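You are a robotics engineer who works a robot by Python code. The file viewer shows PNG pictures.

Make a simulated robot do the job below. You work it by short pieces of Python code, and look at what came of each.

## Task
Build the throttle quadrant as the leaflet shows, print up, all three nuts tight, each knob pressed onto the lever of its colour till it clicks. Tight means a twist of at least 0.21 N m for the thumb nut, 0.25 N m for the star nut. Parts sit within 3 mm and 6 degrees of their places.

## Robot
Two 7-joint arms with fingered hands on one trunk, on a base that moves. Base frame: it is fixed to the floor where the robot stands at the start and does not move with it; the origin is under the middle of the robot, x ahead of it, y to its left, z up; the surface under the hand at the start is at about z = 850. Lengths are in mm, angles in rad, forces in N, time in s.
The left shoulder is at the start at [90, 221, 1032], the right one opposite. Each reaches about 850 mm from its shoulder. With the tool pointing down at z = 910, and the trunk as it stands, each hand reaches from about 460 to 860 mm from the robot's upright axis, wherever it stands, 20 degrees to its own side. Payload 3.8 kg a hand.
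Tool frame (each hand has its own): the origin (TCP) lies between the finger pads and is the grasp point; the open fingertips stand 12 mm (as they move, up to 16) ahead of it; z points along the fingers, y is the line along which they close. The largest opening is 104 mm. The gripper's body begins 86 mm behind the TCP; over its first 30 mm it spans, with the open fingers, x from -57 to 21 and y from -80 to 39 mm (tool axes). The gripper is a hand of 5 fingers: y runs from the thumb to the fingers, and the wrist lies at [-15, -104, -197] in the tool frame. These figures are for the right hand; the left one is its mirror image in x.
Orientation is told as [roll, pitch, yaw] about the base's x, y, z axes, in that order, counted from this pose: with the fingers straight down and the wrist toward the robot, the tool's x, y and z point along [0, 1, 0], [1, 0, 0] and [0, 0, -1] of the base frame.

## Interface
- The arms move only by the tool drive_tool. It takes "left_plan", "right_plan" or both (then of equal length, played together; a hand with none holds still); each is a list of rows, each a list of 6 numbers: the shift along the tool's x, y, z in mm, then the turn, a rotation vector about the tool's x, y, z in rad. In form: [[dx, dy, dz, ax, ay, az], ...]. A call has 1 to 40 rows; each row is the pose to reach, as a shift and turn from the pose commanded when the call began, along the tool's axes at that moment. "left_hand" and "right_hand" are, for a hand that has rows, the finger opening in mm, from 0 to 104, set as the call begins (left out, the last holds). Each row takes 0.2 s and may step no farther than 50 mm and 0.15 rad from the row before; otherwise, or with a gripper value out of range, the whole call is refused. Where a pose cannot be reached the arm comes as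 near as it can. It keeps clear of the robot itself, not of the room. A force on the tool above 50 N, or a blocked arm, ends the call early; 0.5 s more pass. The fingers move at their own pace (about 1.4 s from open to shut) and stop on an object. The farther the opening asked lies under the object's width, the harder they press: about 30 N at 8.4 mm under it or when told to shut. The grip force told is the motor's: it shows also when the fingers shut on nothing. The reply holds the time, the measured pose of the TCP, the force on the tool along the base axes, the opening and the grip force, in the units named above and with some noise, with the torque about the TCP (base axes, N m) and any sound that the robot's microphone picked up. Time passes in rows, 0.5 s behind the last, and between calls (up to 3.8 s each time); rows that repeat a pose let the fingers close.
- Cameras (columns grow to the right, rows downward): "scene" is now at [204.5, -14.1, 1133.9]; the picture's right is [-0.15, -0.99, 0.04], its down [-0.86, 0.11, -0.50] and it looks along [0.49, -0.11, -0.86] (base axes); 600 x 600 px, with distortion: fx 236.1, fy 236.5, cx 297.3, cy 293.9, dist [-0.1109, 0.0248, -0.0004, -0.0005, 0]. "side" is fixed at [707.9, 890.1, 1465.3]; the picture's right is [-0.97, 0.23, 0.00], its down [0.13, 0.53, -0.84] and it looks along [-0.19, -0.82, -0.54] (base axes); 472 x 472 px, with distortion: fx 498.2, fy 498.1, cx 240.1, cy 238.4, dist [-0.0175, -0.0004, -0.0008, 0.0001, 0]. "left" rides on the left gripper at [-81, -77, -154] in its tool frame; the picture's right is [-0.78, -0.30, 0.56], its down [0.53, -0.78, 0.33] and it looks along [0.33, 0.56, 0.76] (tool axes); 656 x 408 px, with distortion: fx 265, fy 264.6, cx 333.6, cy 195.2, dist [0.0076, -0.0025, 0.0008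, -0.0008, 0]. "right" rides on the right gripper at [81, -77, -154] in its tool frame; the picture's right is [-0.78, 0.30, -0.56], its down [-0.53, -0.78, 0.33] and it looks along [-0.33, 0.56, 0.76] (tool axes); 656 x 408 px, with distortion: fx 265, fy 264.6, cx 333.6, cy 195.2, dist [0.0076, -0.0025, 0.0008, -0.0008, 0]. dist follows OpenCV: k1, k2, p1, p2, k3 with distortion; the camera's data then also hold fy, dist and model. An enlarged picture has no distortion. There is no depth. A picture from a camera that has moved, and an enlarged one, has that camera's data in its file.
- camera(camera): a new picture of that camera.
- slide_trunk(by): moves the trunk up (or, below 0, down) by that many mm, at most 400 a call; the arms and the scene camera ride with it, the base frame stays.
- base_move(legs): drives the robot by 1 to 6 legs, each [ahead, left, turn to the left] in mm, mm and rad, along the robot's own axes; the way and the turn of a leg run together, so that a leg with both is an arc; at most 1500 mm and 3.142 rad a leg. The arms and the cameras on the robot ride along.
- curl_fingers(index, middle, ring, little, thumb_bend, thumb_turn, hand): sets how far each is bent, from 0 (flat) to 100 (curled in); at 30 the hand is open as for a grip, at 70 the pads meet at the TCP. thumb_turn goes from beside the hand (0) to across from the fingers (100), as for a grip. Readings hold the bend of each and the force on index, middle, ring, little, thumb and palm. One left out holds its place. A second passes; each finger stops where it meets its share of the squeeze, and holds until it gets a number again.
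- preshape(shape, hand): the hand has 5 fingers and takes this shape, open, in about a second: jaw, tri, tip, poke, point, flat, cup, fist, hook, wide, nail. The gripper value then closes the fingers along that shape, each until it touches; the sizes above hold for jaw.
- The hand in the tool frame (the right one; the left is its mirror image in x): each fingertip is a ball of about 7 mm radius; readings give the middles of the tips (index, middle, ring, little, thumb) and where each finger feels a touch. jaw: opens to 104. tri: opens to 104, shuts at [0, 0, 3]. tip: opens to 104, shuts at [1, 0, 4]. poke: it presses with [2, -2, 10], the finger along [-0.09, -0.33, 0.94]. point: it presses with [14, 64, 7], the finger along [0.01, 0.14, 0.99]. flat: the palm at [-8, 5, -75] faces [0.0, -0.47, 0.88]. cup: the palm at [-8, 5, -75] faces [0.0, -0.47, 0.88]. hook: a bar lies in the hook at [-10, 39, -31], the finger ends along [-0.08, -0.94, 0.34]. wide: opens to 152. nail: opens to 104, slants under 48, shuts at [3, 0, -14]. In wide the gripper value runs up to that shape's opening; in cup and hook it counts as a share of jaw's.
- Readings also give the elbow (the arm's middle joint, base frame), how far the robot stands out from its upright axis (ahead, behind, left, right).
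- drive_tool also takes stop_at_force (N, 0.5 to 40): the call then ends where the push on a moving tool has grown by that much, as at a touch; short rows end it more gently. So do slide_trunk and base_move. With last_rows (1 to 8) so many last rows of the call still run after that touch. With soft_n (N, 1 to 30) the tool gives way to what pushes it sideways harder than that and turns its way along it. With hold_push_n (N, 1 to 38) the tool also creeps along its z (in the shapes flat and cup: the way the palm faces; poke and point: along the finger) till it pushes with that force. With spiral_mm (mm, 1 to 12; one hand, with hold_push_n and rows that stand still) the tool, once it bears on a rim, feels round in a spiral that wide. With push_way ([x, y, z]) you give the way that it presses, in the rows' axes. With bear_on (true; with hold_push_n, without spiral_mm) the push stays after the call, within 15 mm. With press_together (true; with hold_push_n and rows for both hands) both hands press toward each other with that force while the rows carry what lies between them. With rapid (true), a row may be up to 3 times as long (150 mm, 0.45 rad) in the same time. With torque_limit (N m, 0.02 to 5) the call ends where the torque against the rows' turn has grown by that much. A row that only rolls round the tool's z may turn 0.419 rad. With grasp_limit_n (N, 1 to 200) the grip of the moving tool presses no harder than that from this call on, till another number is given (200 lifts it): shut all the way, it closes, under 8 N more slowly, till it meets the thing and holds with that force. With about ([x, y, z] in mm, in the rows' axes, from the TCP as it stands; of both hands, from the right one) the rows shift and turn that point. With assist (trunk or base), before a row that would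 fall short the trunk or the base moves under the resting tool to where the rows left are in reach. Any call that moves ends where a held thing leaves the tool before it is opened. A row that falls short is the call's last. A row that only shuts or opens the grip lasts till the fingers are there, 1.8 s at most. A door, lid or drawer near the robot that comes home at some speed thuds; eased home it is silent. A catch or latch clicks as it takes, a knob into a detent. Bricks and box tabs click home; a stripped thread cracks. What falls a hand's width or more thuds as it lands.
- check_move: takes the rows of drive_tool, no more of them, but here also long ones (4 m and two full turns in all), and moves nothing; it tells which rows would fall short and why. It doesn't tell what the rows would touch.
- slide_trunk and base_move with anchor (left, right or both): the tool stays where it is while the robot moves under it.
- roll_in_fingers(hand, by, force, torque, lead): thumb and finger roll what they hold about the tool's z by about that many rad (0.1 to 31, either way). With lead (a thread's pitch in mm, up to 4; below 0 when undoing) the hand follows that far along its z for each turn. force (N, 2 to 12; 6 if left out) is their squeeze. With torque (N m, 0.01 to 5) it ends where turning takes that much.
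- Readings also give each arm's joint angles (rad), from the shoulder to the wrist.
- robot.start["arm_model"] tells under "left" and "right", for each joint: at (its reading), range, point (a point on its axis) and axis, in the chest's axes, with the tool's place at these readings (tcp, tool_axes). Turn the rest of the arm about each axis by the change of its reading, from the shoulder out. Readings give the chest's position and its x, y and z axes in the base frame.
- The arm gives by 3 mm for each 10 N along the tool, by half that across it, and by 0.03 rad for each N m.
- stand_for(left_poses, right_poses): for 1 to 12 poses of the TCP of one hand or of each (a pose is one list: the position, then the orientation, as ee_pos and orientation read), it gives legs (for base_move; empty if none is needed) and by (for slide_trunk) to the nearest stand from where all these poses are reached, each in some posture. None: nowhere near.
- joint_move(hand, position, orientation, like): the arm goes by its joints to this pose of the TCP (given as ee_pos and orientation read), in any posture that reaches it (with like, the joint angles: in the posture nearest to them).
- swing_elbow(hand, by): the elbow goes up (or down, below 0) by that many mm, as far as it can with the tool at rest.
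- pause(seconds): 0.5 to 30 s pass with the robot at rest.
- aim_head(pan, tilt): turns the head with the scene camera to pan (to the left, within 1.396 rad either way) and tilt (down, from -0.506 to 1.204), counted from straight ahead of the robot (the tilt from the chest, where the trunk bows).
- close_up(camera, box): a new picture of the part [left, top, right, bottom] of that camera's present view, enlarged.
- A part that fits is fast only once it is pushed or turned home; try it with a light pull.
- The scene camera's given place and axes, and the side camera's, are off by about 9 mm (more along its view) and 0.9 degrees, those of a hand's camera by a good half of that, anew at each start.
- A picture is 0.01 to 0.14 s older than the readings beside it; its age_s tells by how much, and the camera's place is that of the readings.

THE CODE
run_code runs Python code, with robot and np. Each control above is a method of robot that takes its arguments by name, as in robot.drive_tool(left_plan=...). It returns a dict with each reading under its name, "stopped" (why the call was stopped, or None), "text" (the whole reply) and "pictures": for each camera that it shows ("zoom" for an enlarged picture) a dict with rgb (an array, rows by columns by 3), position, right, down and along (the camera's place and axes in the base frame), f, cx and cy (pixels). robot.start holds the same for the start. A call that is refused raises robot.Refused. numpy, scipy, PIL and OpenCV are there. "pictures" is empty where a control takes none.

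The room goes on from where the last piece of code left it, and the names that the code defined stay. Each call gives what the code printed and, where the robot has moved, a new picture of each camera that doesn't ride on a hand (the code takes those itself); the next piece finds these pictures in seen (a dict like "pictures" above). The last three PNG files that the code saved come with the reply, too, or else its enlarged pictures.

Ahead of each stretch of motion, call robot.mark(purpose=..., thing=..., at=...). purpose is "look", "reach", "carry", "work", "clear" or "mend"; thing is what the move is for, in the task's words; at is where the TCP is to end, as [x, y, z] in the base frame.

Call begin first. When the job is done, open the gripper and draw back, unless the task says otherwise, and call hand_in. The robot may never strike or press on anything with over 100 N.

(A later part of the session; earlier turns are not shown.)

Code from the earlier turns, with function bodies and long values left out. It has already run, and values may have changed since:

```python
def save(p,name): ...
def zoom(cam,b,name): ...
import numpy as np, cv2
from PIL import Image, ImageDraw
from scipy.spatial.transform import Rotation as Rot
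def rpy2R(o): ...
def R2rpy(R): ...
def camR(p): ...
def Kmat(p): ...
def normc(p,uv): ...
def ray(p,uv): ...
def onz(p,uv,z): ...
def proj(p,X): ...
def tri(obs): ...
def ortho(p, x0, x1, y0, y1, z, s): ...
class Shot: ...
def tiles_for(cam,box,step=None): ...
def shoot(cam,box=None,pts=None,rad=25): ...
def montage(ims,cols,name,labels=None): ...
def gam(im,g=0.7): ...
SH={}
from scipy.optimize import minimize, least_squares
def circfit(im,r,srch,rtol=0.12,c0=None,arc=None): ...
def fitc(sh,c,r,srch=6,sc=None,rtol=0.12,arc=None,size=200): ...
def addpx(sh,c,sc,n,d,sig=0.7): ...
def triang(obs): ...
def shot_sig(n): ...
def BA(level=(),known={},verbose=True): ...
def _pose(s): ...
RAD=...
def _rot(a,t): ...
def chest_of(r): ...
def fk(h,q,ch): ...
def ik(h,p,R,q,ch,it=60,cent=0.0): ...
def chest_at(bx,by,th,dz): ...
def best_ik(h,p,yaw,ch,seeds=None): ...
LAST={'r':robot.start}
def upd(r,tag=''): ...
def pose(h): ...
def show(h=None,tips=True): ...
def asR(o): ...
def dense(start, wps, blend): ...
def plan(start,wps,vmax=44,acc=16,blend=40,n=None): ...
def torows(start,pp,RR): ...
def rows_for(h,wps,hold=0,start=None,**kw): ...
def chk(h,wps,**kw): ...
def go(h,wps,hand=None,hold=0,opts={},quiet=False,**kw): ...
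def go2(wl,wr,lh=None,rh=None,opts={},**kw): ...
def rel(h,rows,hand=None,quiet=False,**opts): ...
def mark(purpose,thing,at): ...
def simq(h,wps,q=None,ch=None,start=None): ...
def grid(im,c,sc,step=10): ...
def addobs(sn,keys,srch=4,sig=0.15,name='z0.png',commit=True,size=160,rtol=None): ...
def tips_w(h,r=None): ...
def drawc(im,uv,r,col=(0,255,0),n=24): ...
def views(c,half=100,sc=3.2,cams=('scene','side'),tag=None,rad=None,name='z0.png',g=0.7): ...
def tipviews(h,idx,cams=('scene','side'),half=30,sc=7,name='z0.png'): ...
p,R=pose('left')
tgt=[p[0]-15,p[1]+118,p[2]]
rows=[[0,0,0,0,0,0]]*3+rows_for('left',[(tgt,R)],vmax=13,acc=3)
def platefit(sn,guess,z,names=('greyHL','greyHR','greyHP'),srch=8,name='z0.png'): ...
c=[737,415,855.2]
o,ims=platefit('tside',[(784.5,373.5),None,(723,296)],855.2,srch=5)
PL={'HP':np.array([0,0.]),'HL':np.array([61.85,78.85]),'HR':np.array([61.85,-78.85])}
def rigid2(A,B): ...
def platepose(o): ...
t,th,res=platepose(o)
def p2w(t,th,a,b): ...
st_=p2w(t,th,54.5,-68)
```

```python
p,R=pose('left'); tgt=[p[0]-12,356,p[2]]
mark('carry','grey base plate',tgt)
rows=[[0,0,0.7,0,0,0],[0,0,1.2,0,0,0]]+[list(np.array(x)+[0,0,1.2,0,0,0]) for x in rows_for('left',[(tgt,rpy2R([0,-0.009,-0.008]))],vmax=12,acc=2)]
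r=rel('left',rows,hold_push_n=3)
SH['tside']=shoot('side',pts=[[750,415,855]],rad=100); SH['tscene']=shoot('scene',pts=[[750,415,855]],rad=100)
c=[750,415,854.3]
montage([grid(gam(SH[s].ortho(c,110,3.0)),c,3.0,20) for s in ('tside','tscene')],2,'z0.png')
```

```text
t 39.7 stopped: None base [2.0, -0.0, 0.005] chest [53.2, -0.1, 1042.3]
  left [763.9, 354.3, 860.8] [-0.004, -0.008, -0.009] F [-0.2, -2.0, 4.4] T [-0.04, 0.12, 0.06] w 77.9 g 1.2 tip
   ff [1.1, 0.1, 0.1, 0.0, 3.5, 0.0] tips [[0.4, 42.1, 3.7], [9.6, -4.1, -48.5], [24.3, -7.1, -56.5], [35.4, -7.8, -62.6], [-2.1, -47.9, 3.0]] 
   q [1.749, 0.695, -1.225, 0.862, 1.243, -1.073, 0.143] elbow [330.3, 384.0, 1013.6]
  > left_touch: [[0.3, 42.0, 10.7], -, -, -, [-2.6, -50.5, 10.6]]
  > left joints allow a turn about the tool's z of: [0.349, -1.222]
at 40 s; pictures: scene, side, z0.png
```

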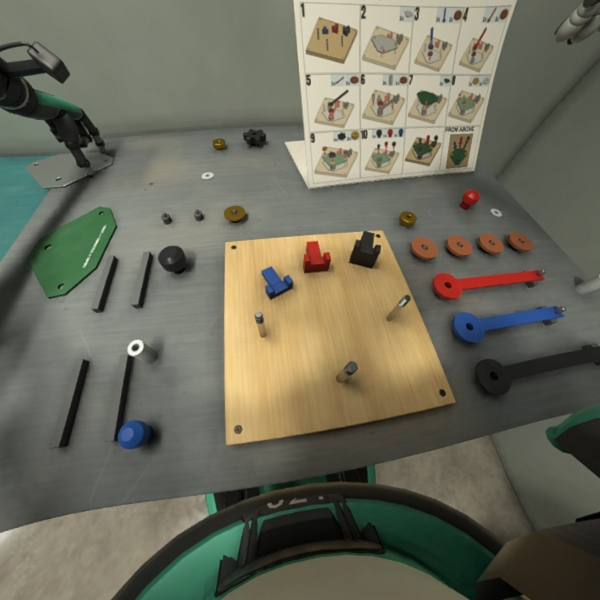

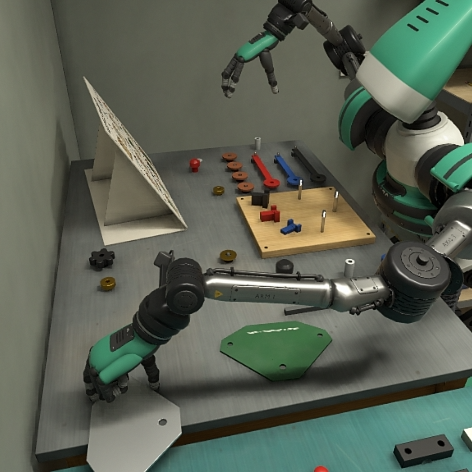

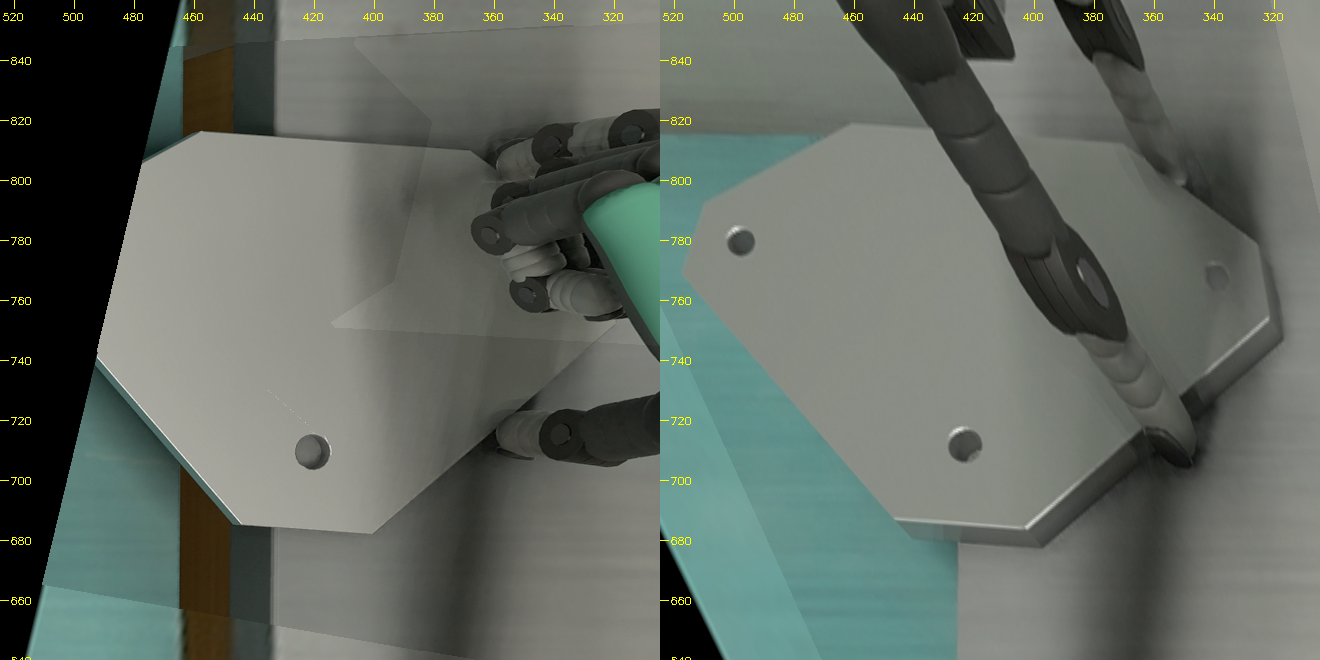

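```python
def edge_y(sn,x,z,y0,half=12,sc=8):
    im=SH[sn].ortho([x,y0,z],half,sc).astype(float).mean(0); g=np.linalg.norm(np.diff(cv2.GaussianBlur(im[None],(0,0),1.5)[0],axis=0),axis=1)
    return im,g
c=[650,431,850.2]
a=[grid(gam(SH[s].ortho(c,20,12)),c,12,5) for s in ('side2','scene2')]
r=rel('left',[[1.5*i,0,0,0,0,-0.007*i] for i in range(1,5)],hold_push_n=3)
SH['tside']=shoot('side',pts=[[750,415,855]],rad=100); SH['tscene']=shoot('scene',pts=[[750,415,855]],rad=100)
c=[750,425,854.3]
montage([grid(gam(SH['tside'].ortho(c,80,6.0)),c,6.0,10)],1,'z0.png'); montage(a,2,'z1.png')
```

```text
t 40.8 stopped: None base [2.0, -0.0, 0.005] chest [53.3, 0.2, 1042.3]
  left [763.8, 361.6, 860.6] [-0.006, -0.008, 0.017] F [-0.5, -2.0, 3.0] T [-0.02, 0.01, 0.03] w 78.5 g 1.3 tip
   ff [1.7, 0.0, 0.1, 0.1, 1.5, 0.0] tips [[-0.5, 43.6, 4.0], [8.5, -3.7, -48.4], [24.3, -7.1, -56.5], [35.4, -7.8, -62.6], [-1.0, -47.9, 2.7]] 
   q [1.751, 0.7, -1.225, 0.859, 1.234, -1.077, 0.161] elbow [333.5, 386.7, 1015.7]
  > left_touch: [[-1.1, 44.4, 10.5], -, -, -, [-2.0, -49.8, 9.9]]
  > left joints allow a turn about the tool's z of: [0.524, -1.047]
at 41 s; pictures: scene, side, z0.png, z1.png
```

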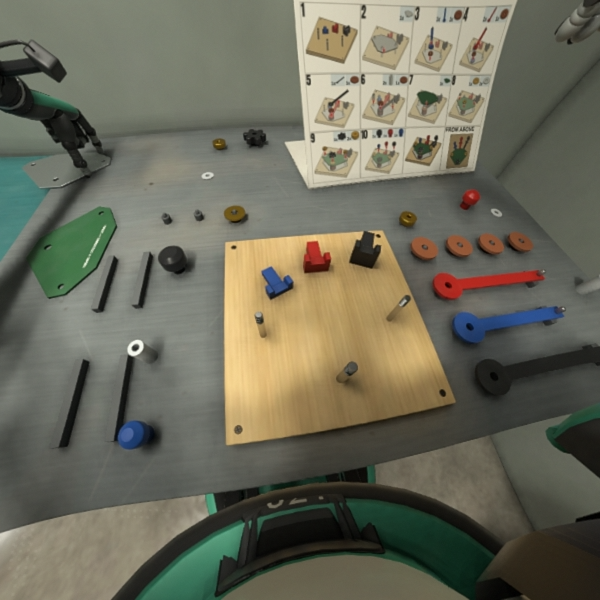

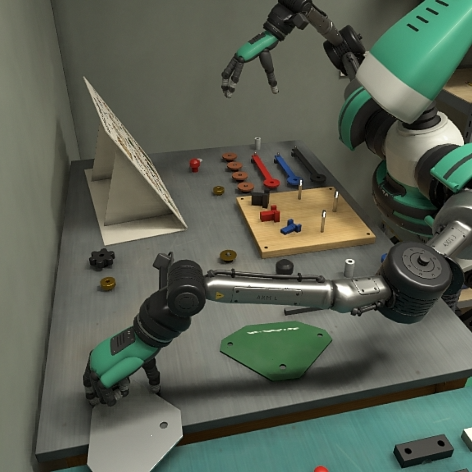

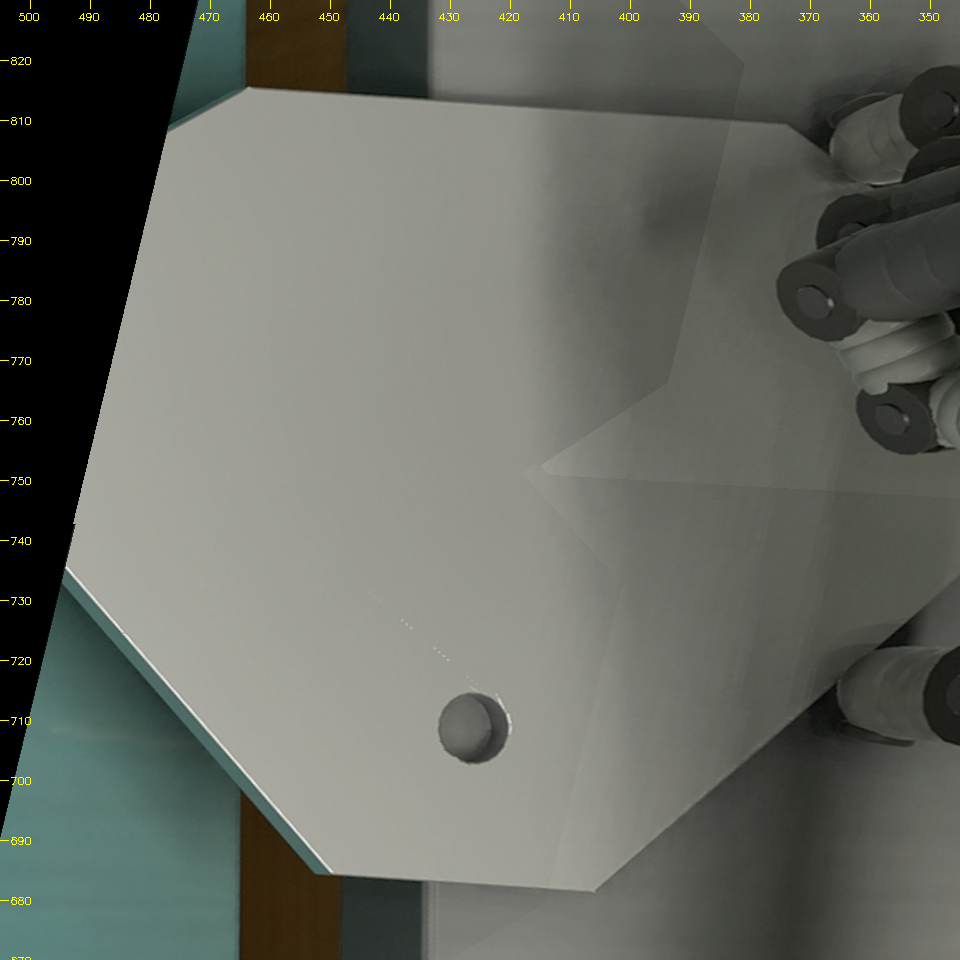

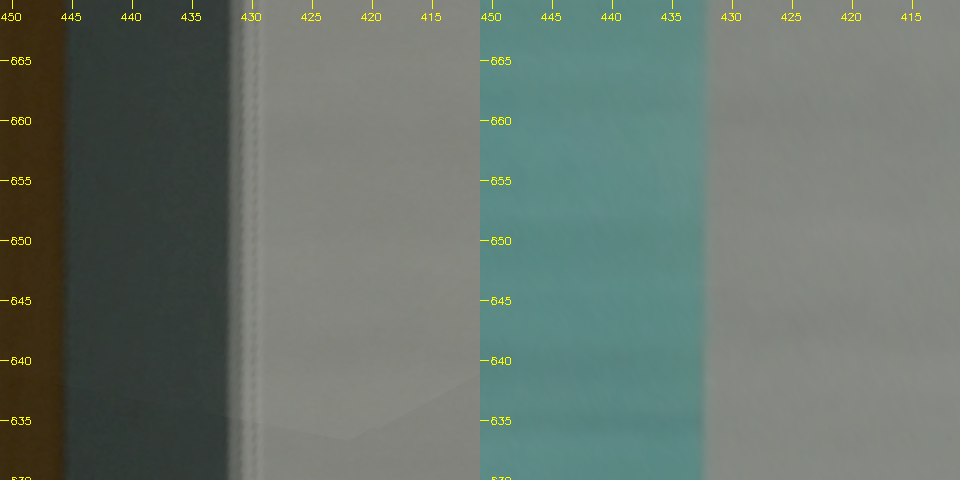

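```python
p,R=pose('left'); G=[750.5,442.9,847]; oG=[0,-0.012,0.04]
chk('left',[([p[0],p[1]-3,882],R),([G[0],G[1],890],oG),(G,oG)])
mark('reach','grey base plate',G)
go('left',[([p[0],p[1]-3,880],R),([G[0],G[1]-20,890],oG),([G[0],G[1],886],oG)],hand=104,vmax=25,acc=10,quiet=True)
upd(robot.preshape(shape='wide',hand='left'))
go('left',[([G[0],G[1],858],oG)],hand=143,vmax=12,acc=5)
print(tips_w('left'))
tipviews('left',(4,0),('scene','side','left'))
```

```text
6 rows: every row is in reach
left fingertips at the last pose, as now bent (base frame): [[794.0, 443.0, 842.0], [746.0, 451.0, 893.0], [742.0, 467.0, 902.0], [741.0, 478.0, 908.0], [703.0, 439.0, 842.0]]
t 45.2 stopped: None base [2.0, -0.0, 0.005] chest [53.7, 0.5, 1042.3]
  left [750.7, 443.3, 857.7] [0.002, -0.016, 0.04] F [-0.6, -0.3, -0.7] T [-0.03, 0.02, 0.01] w 141.6 g 0.1 wide
   ff [0.1, 0.0, 0.2, 0.1, 0.0, 0.0] tips [[-5.8, 79.2, -10.7], [11.1, 79.0, -8.6], [28.6, 78.8, -14.0], [45.1, 73.1, -34.0], [-0.2, -78.5, -9.7]] 
   q [1.723, 0.771, -1.141, 0.754, 1.271, -1.065, -0.024] elbow [317.5, 406.9, 1013.6]
  > left joints allow a turn about the tool's z of: [0.349, -1.222]
[[829.89 440.64 869.65]
 [829.05 457.53 867.59]
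 [828.06 474.99 873.02]
 [821.39 491.2  892.96]
 [672.13 439.94 866.14]]
at 45 s; pictures: scene, side, z0.png
```

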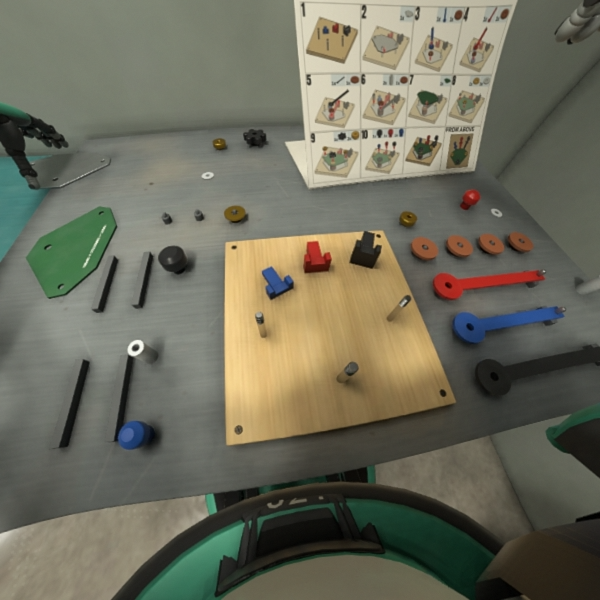

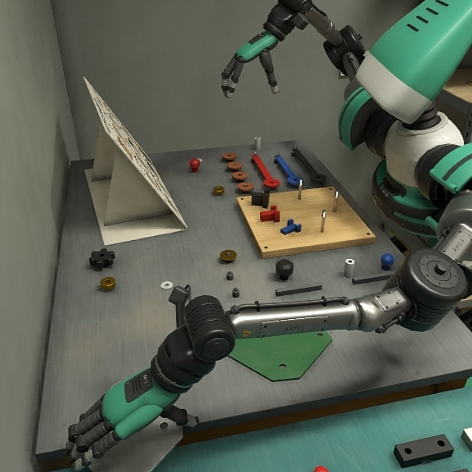

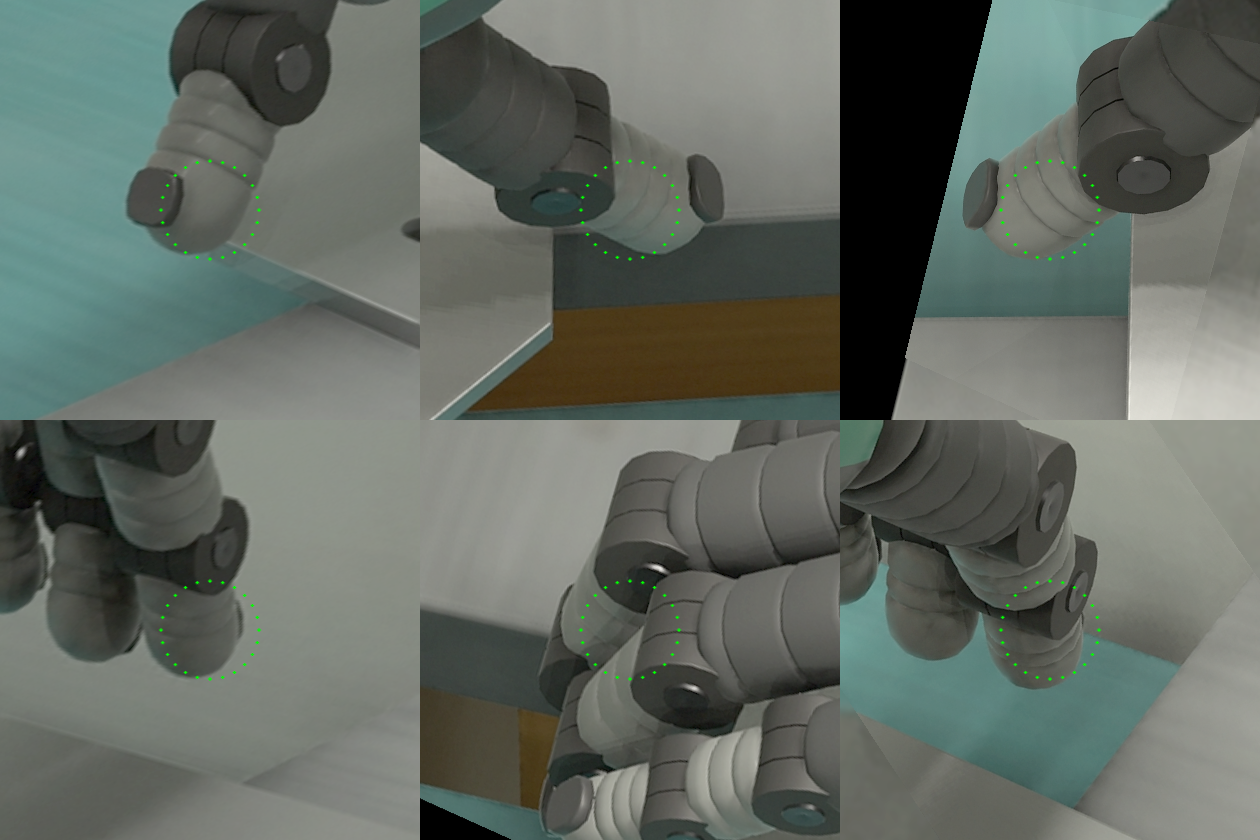

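```python
go('left',[([750.7,442.9,846.3],[0,-0.012,0.04])],hand=137,vmax=4,acc=3,opts=dict(stop_at_force=4))
if not LAST['r']['stopped']:
    r=rel('left',[[0,0,0,0,0,0]]*4,hand=114,grasp_limit_n=25)
print(LAST['r']['left_bend'],tips_w('left'))
tipviews('left',(4,0),('scene','side','left'))
```

```text
t 46.6 stopped: None base [2.0, -0.0, 0.005] chest [53.8, 0.5, 1042.3]
  left [750.1, 442.9, 848.6] [-0.005, -0.004, 0.04] F [0.2, 0.2, 0.5] T [0.02, 0.01, -0.02] w 137.8 g 0.1 wide
   ff [0.1, 0.1, 0.0, 0.1, 0.1, 0.0] tips [[-5.9, 74.9, -7.6], [11.5, 76.1, -6.6], [27.9, 76.6, -11.2], [44.4, 72.6, -31.3], [-0.2, -75.6, -8.1]] 
   q [1.709, 0.761, -1.136, 0.737, 1.276, -1.058, -0.035] elbow [320.3, 403.7, 1010.9]
  > left joints allow a turn about the tool's z of: [0.175, -1.047]
t 48.3 stopped: None base [1.9, -0.0, 0.005] chest [51.5, 0.1, 1041.8]
  left [748.6, 444.0, 854.0] [-0.007, -0.026, 0.047] F [-3.1, 2.3, 8.3] T [-0.04, -0.65, 0.19] w 118.9 g 23.4 wide
   ff [10.0, 0.0, 0.0, 0.1, 6.9, 0.0] tips [[-3.0, 62.4, -0.9], [9.9, 59.1, 0.2], [27.2, 64.9, -4.3], [44.1, 61.2, -21.9], [-0.1, -44.5, 3.0]] 
   q [1.707, 0.775, -1.134, 0.759, 1.271, -1.045, -0.017] elbow [318.6, 407.7, 1011.1]
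  > left_mean force: [-1.31, 1.11, 3.23]
  > left_touch: [[-6.7, 66.9, 5.0], -, -, -, [-0.9, -38.8, 3.6]]
  > right_mean force: [-0.09, 0.0, 0.03]
  > left joints allow a turn about the tool's z of: [0.175, -1.047]
[30.0, 31.0, 27.0, 25.0, 33.0, 98.0] [[811.03 443.94 856.54]
 [807.16 456.66 855.27]
 [812.02 474.24 859.8 ]
 [807.07 491.05 877.17]
 [704.25 441.79 849.84]]
at 48 s; pictures: scene, side, z0.png
```

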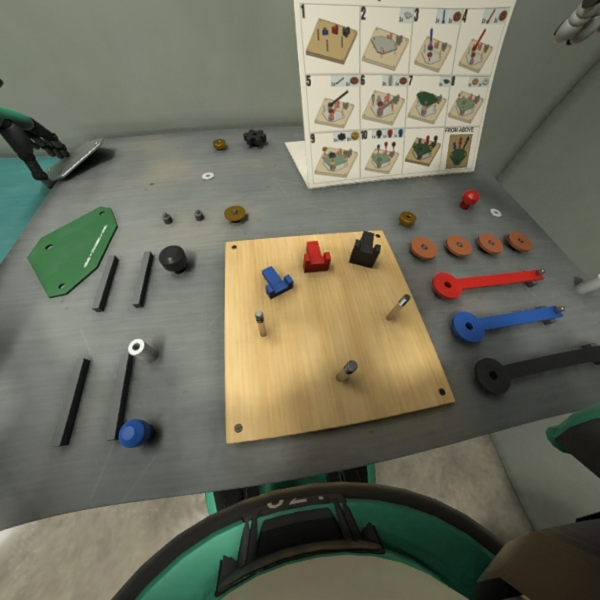

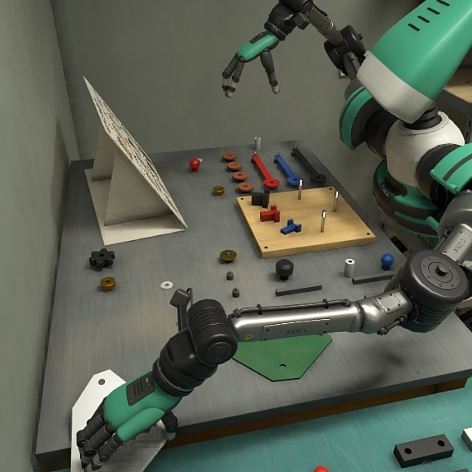

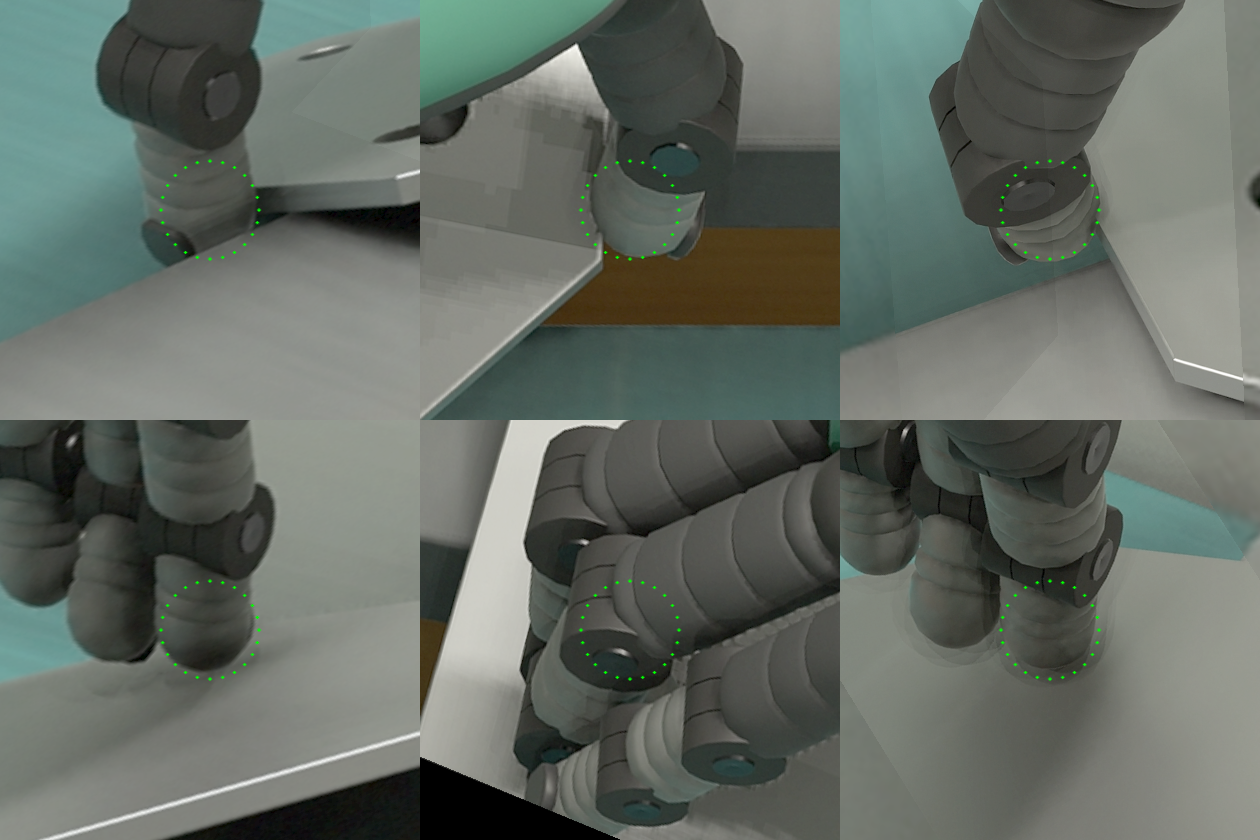

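```python
SH['aside']=shoot('side',[50,350,200,472]); SH['ascene']=shoot('scene',[0,115,130,215]); SH['aleft']=shoot('left',[130,60,560,408])
c=[770,420,855]
F={s:SH[s].facing(c,115,4.2) for s in ('aside','ascene','aleft')}
for i,s in enumerate(F): Image.fromarray(gam(F[s][0])).save(f'z{i}.png')
```

```text
at 48 s; pictures: z0.png, z1.png, z2.png
```

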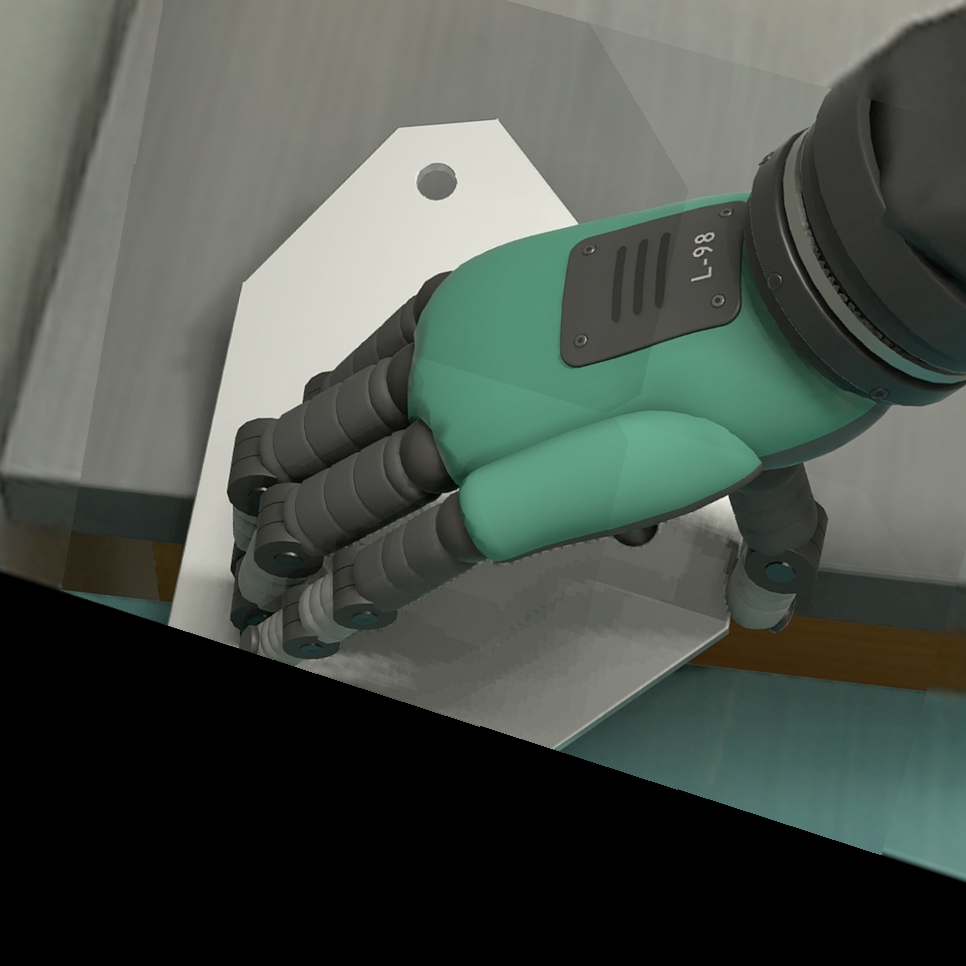

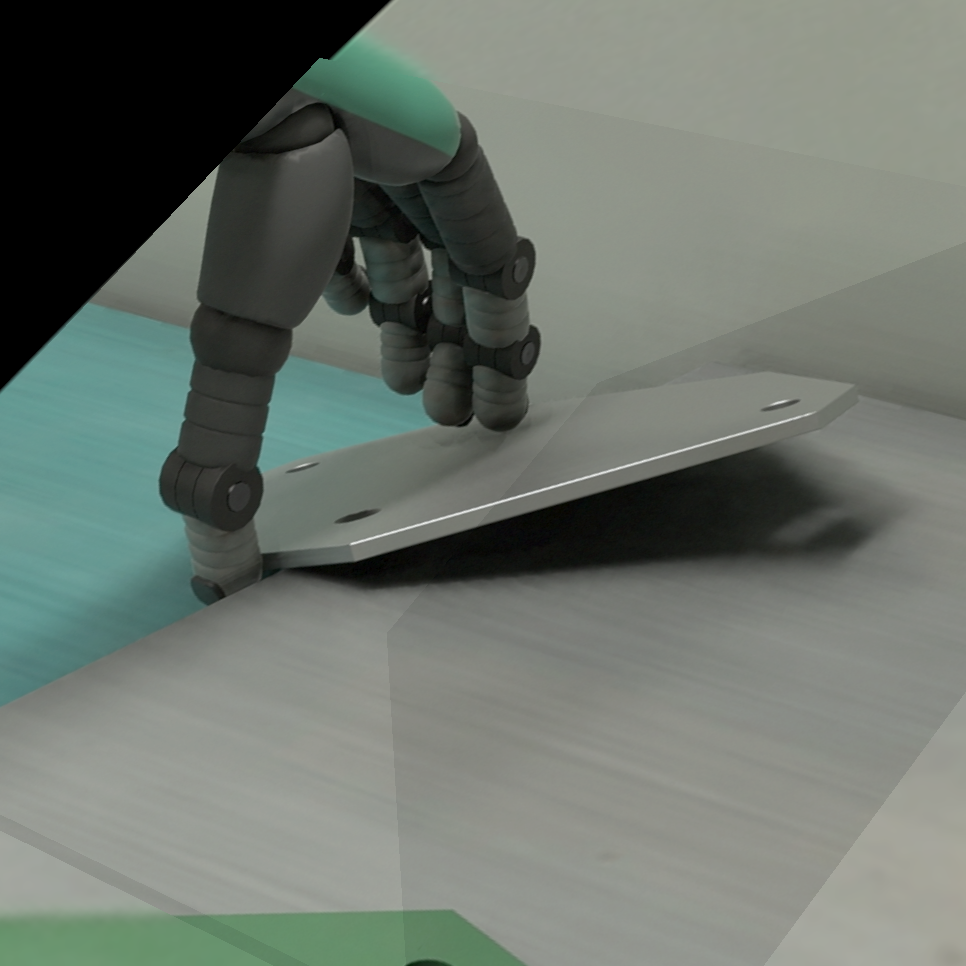

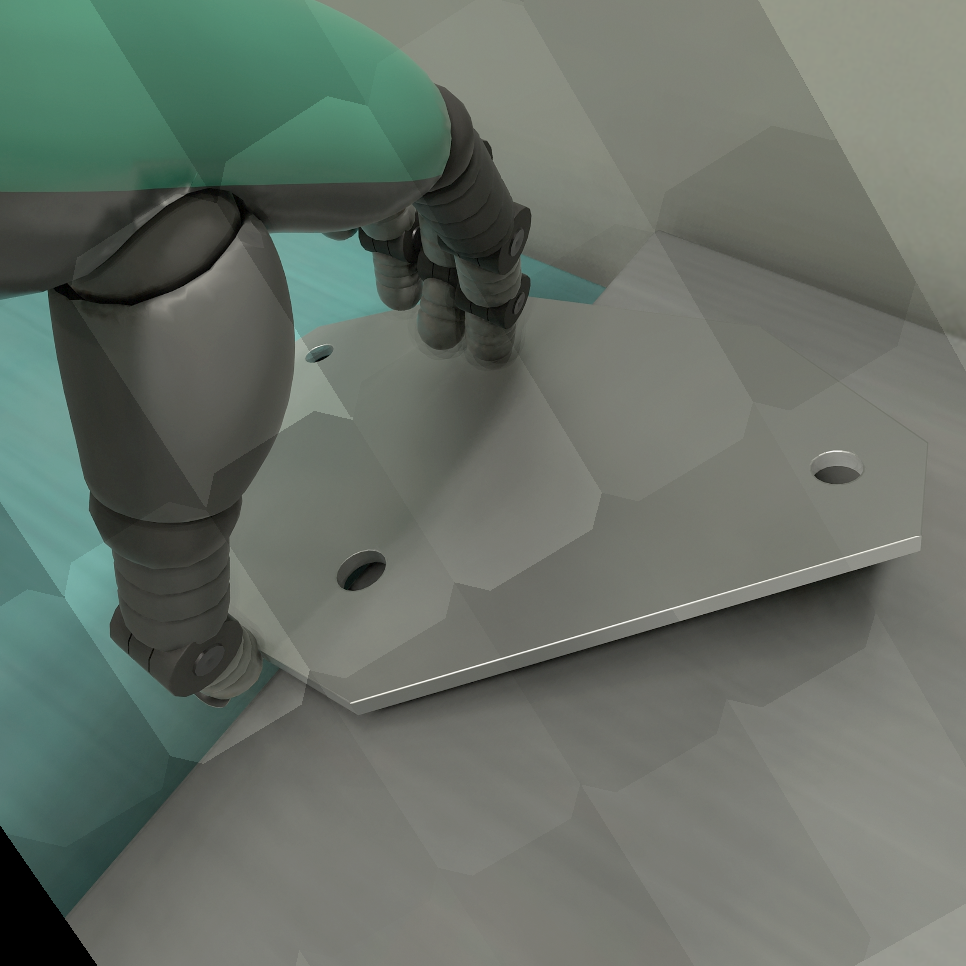

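```python
PM={'HP':(0,0),'HL':(61.85,78.85),'HR':(61.85,-78.85),'nL':(-25.6,22),'nR':(-25.6,-22),'eR1':(50,-97.4),'eR2':(73.8,-91.6),'fR':(103.8,-45),'fL':(103.8,45),'eL1':(50,97.4),'eL2':(73.8,91.6)}
def fit6(obs,x0):
    def f(x):
        R=Rot.from_rotvec(x[3:]).as_matrix(); out=[]
        for sh,xn,m,w in obs:
            X=x[:3]+R@np.r_[m,0][:3]; o,Rc=sh.pose(); c=(X-o)@Rc; out+=list((c[:2]/c[2]-xn)*c[2]*w/np.sqrt(np.linalg.norm(np.r_[xn,1])))
        return np.array(out)
    s=least_squares(f,x0); return s.x,s.fun
pk={'aside':{'HR':(436,181),'eR1':(498,119),'eR2':(399,127),'fR':(243,282),'nL':(727,627)},
    'ascene':{'HR':(780,404),'HP':(357,515),'HL':(303,467),'nR':(351,544),'eR1':(812,413),'eR2':(853,384)}}
obs=[(SH[s],F[s][2](np.array(uv,float)),np.array(PM[k]),1) for s in pk for k,uv in pk[s].items()]
x,res=fit6(obs,np.array([735,427,856,-0.3,0,0])); print(x,np.degrees(Rot.from_rotvec(x[3:]).as_euler('xyz')),res)
Rpl=Rot.from_rotvec(x[3:]).as_matrix()
poly=np.array([PM[k] for k in ('nR','eR1','eR2','fR','fL','eL2','eL1','nL')]); xx,yy=poly.T; cr=xx*np.roll(yy,-1)-np.roll(xx,-1)*yy; Ar=cr.sum()/2; cx=((xx+np.roll(xx,-1))*cr).sum()/6/Ar; print('area',Ar,'com',cx)
for k in PM: print(k,x[:3]+Rpl@np.r_[PM[k],-4])
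print('COM',x[:3]+Rpl@np.array([cx,0,-2]))
pk={'aleft':{'HR':(837,466),'HP':(361,570),'HL':(319,352),'nR':(351,702),'eR1':(920,536),'eR2':(927,441)}}
obs=[(SH[s],F[s][2](np.array(uv,float)),np.array(PM[k]),1) for s in pk for k,uv in pk[s].items()]
x2,res=fit6(obs,x); print(x2,np.degrees(Rot.from_rotvec(x2[3:]).as_euler('xyz')),res)
```

```text
[732.79 428.36 856.66  -0.34  -0.01  -0.05] [-19.35  -0.91  -2.75] [ 0.25 -0.15  0.04  0.03 -0.06 -0.08 -0.22  0.13  0.29  0.38  0.01  0.17  0.18  0.1  -0.13  0.02 -0.21 -0.08  0.38 -0.59  0.12 -0.02]
area 17622.84 com 46.346187863779804
HP [732.79 427.03 852.88]
HL [798.54 498.35 827.74]
HR [790.57 349.77 879.98]
nL [708.33 448.99 845.19]
nR [706.11 407.53 859.76]
eR1 [777.8  332.86 885.94]
eR2 [801.86 337.18 884.39]
fR [834.18 379.65 869.43]
fL [838.73 464.44 839.62]
eL1 [787.65 516.4  821.41]
eL2 [811.12 509.79 823.71]
COM [779.08 425.47 855.5 ]
[734.39 428.57 856.71  -0.34  -0.02  -0.05] [-19.43  -1.35  -2.64] [ 0.13  0.05 -0.05  0.02 -0.01 -0.03  0.09  0.02 -0.27 -0.04  0.11 -0.03]
at 48 s; pictures: none, as the robot has not moved
```

```python
mark('mend','grey base plate',[750,443,864])
r=rel('left',[[0,0,-0.7*i,0,0,0] for i in range(1,4)]+[[0,0,-2.1-1.1*i,0,0,0] for i in range(1,13)],hand=136)
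SH['aside']=shoot('side',[50,350,200,472]); SH['ascene']=shoot('scene',[0,115,130,215])
c=[770,420,855]
F={s:SH[s].facing(c,115,4.2) for s in ('aside','ascene')}
for i,s in enumerate(F): Image.fromarray(gam(F[s][0])).save(f'z{i}.png')
```

```text
t 53.1 stopped: None base [2.0, -0.0, 0.005] chest [53.5, 0.6, 1041.7]
  left [749.7, 443.0, 862.8] [-0.004, -0.007, 0.045] F [0.4, -0.2, -0.2] T [-0.02, -0.02, 0.0] w 136.1 g 0.0 wide
   ff [0.1, 0.1, 0.0, 0.0, 0.0, 0.1] tips [[-6.1, 74.2, -8.2], [10.1, 74.0, -5.5], [27.2, 75.2, -9.7], [44.1, 71.8, -32.0], [0.7, -75.4, -8.0]] 
   q [1.733, 0.759, -1.127, 0.737, 1.262, -1.087, -0.026] elbow [318.6, 401.8, 1014.9]
  > left joints allow a turn about the tool's z of: [0.349, -1.047]
at 53 s; pictures: scene, side, z0.png, z1.png
```

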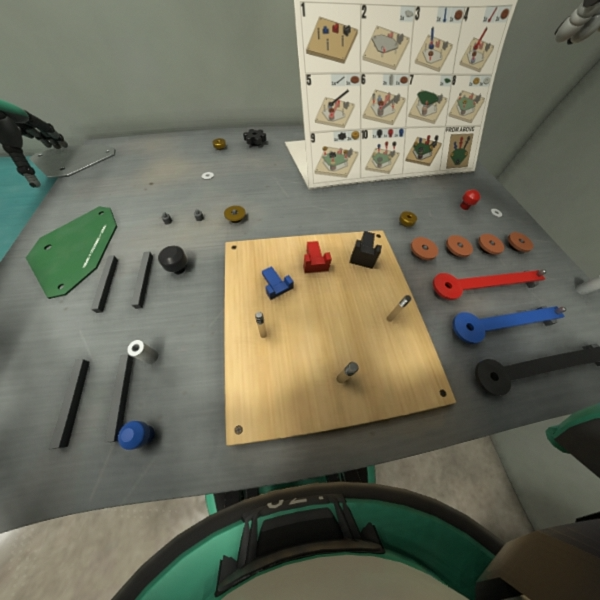

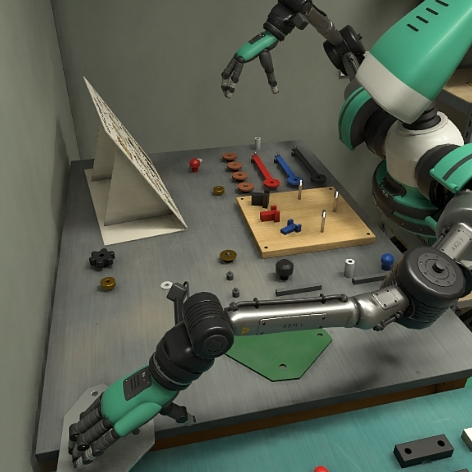

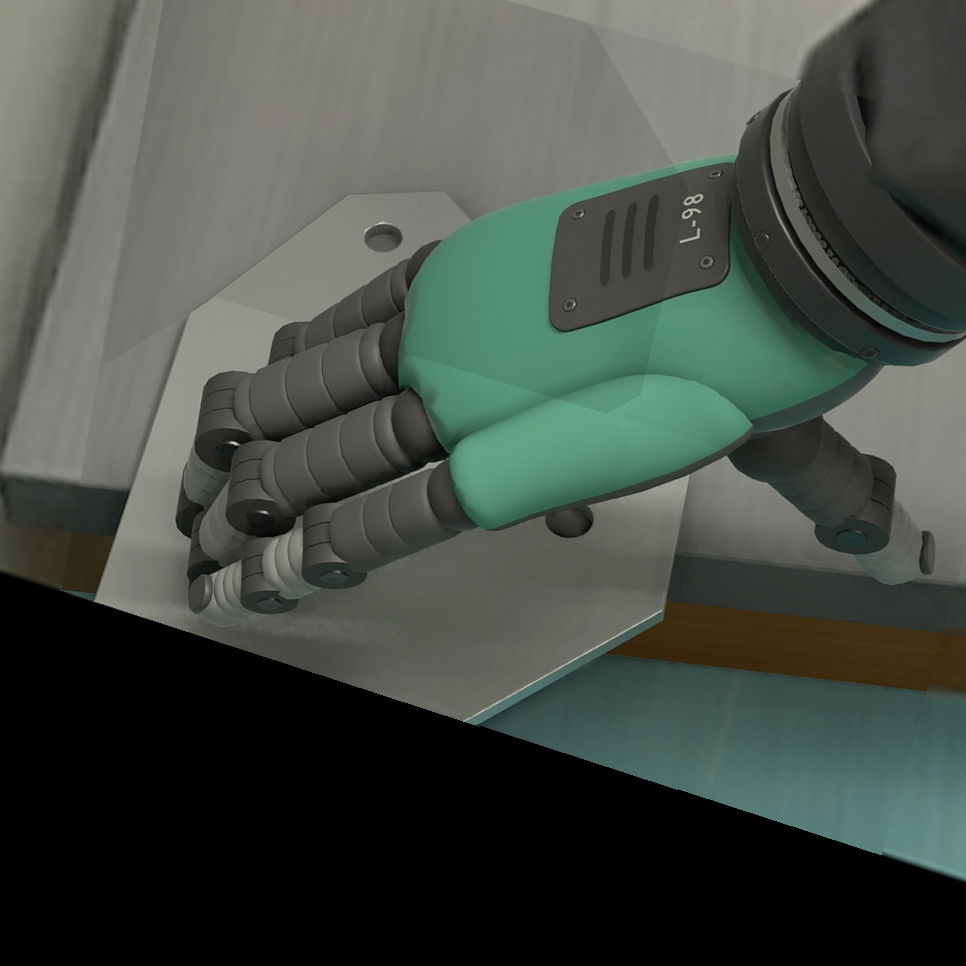

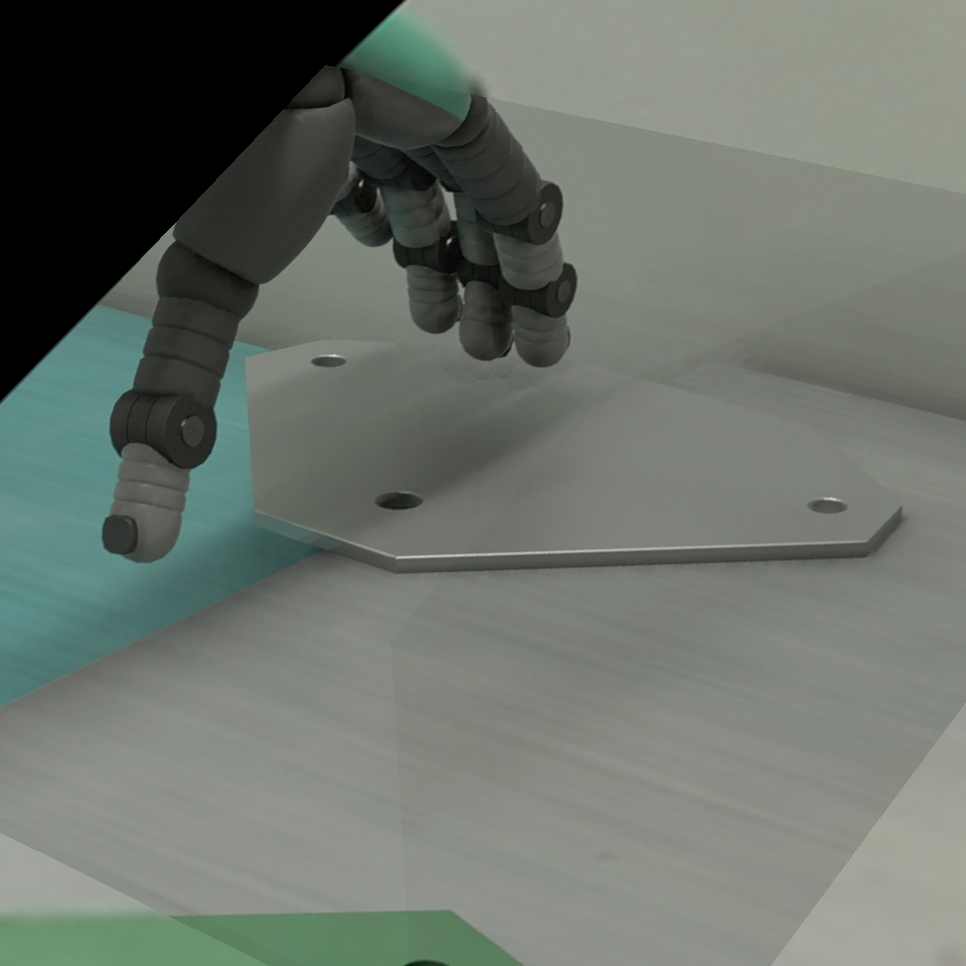

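```python
pk={'aside':{'HR':(383,237),'eR1':(444,191),'eR2':(348,194),'fR':(189,314),'nL':(663,611)},
    'ascene':{'HR':(827,505),'HP':(398,500),'HL':(328,360),'nR':(396,557),'eR1':(868,541),'eR2':(901,506),'nL':(255,511),'eL1':(245,358)}}
obs=[(SH[s],F[s][2](np.array(uv,float)),np.array(PM[k]),1) for s in pk for k,uv in pk[s].items()]
x,res=fit6(obs,np.array([745,427,855,0,0,0])); print(x,np.degrees(Rot.from_rotvec(x[3:]).as_euler('xyz')),res)
Rpl=Rot.from_rotvec(x[3:]).as_matrix()
for k in PM: print(k,x[:3]+Rpl@np.r_[PM[k],0])
print('COM',x[:3]+Rpl@np.array([cx,0,-2]))
print('table corner',SH['aside'].onz(F['aside'][2](np.array([[5,475.],[790,566.],[100,485.]])),851.2))
print('wall line',SH['aside'].onz(F['aside'][2](np.array([[112,100.],[30,380.]])),851.2))
for G in ([790,443,843],[790,443,880]):
    chk('left',[([G[0],G[1],866],[0,-0.012,0.04]),(G,[0,-0.012,0.04])])
    print(robot.stand_for(left_poses=[G+[0,-0.012,0.04]])['text'])
```

```text
[748.02 428.23 855.39   0.    -0.    -0.06] [ 0.12 -0.06 -3.2 ] [ 0.09  0.12 -0.06  0.06 -0.01  0.12  0.03 -0.22 -0.1  -0.19  0.2   0.25  0.25  0.17  0.14  0.22  0.26  0.03 -0.46  0.15 -0.17 -0.34 -0.28 -0.2  -0.04 -0.19]
HP [748.02 428.23 855.39]
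HL [814.17 503.51 855.61]
HR [805.37 346.06 855.29]
nL [723.68 451.63 855.41]
nR [721.23 407.69 855.32]
eR1 [792.51 328.2  855.24]
eR2 [816.59 332.66 855.28]
fR [849.15 377.52 855.4 ]
fL [854.16 467.38 855.59]
eL1 [803.37 522.69 855.64]
eL2 [826.81 515.58 855.65]
COM [794.29 425.65 853.44]
table corner [[884.25 430.29 851.2 ]
 [695.47 431.92 851.2 ]
 [861.04 430.19 851.2 ]]
wall line [[884.3  303.99 851.2 ]
 [884.78 400.54 851.2 ]]
4 rows: left hand would fall short: row 2, 3, 4 (row 2: the arm is stretched; short by 4.0 mm and 0.0 rad; the last pose is in reach with the trunk moved by -50.0 mm; with assist the robot looks for a place from which the rows are in reach)
left fingertips at the last pose, as now bent (base frame): [[864.0, 440.0, 851.0], [864.0, 457.0, 849.0], [863.0, 473.0, 853.0], [860.0, 489.0, 874.0], [715.0, 440.0, 849.0]]
legs: [[0.0, 75.0, 0.0], [0.0, 0.0, -0.524]]
by: 100.0
4 rows: left hand would fall short: row 3, 4 (row 3: the arm is stretched; short by 18.0 mm and 0.0 rad; the last pose is in reach with the trunk moved by -50.0 mm; with assist the robot looks for a place from which the rows are in reach)
left fingertips at the last pose, as now bent (base frame): [[864.0, 439.0, 888.0], [864.0, 457.0, 886.0], [864.0, 473.0, 890.0], [860.0, 489.0, 911.0], [715.0, 440.0, 886.0]]
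legs: [[0.0, 75.0, 0.0], [0.0, 0.0, -0.524]]
by: 100.0
at 53 s; pictures: scene, side
```

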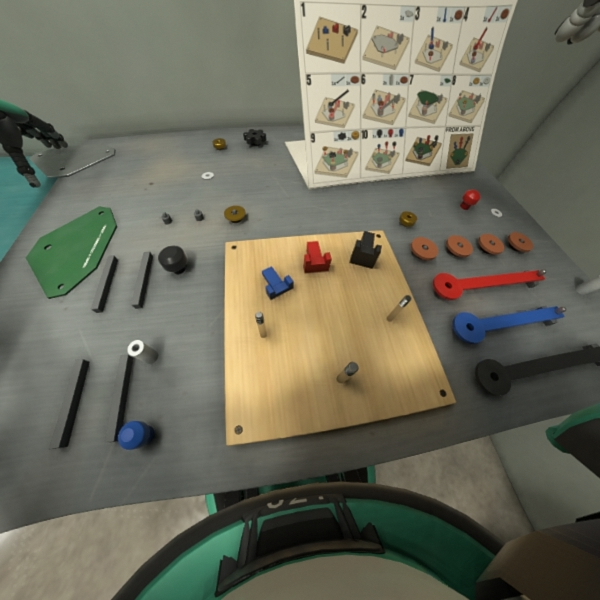

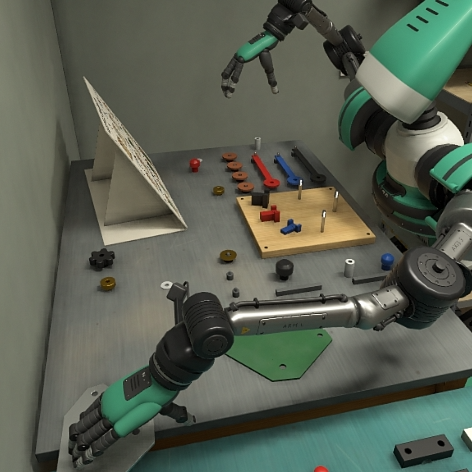

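```python
mark('mend','grey base plate',[789,443,843])
r=upd(robot.base_move(legs=[[0,0,-0.25]],anchor='left')); show()
G=[789.5,442.9,843.5]
chk('left',[([G[0],G[1],866],[0,-0.012,0.04]),(G,[0,-0.012,0.04]),([G[0]-10,G[1],900],[0,-0.012,0.04])])
```

```text
t 55.7 stopped: None base [-1.2, -2.5, -0.247] chest [51.9, -12.3, 1041.0]
  left [746.2, 447.8, 863.3] [-0.002, -0.004, 0.049] F [-0.2, 0.4, -0.5] T [0.02, 0.01, 0.01] w 136.1 g 0.1 wide
   ff [0.1, 0.1, 0.0, 0.0, 0.0, 0.0] tips [[-6.1, 74.2, -8.2], [10.1, 74.0, -5.5], [27.2, 75.2, -9.7], [44.1, 71.8, -32.0], [0.7, -75.4, -8.0]] 
   q [1.604, 1.269, -1.101, 1.059, 1.361, -1.077, 0.058] elbow [315.1, 430.1, 1011.8]
  right [317.9, -371.7, 1105.2] [0.001, 0.0, -0.242] F [-0.3, -0.1, -0.1] T [-0.02, -0.02, 0.01] w 103.4 g 0.0 jaw
   ff [0.1, 0.0, 0.1, 0.1, 0.0, 0.1] tips [[5.4, 58.2, 2.7], [-11.1, 58.8, 3.8], [-27.6, 57.7, -0.2], [-42.6, 56.5, -17.9], [0.5, -59.1, 1.8]] 
   q [0.682, 1.946, 0.435, 2.15, 1.962, -1.503, 0.695] elbow [-48.5, -493.3, 1149.1]
6 rows: every row is in reach
left fingertips at the last pose, as now bent (base frame): [[854.0, 439.0, 908.0], [854.0, 457.0, 906.0], [853.0, 473.0, 910.0], [849.0, 489.0, 931.0], [705.0, 439.0, 906.0]]
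at 56 s; pictures: scene, side
```

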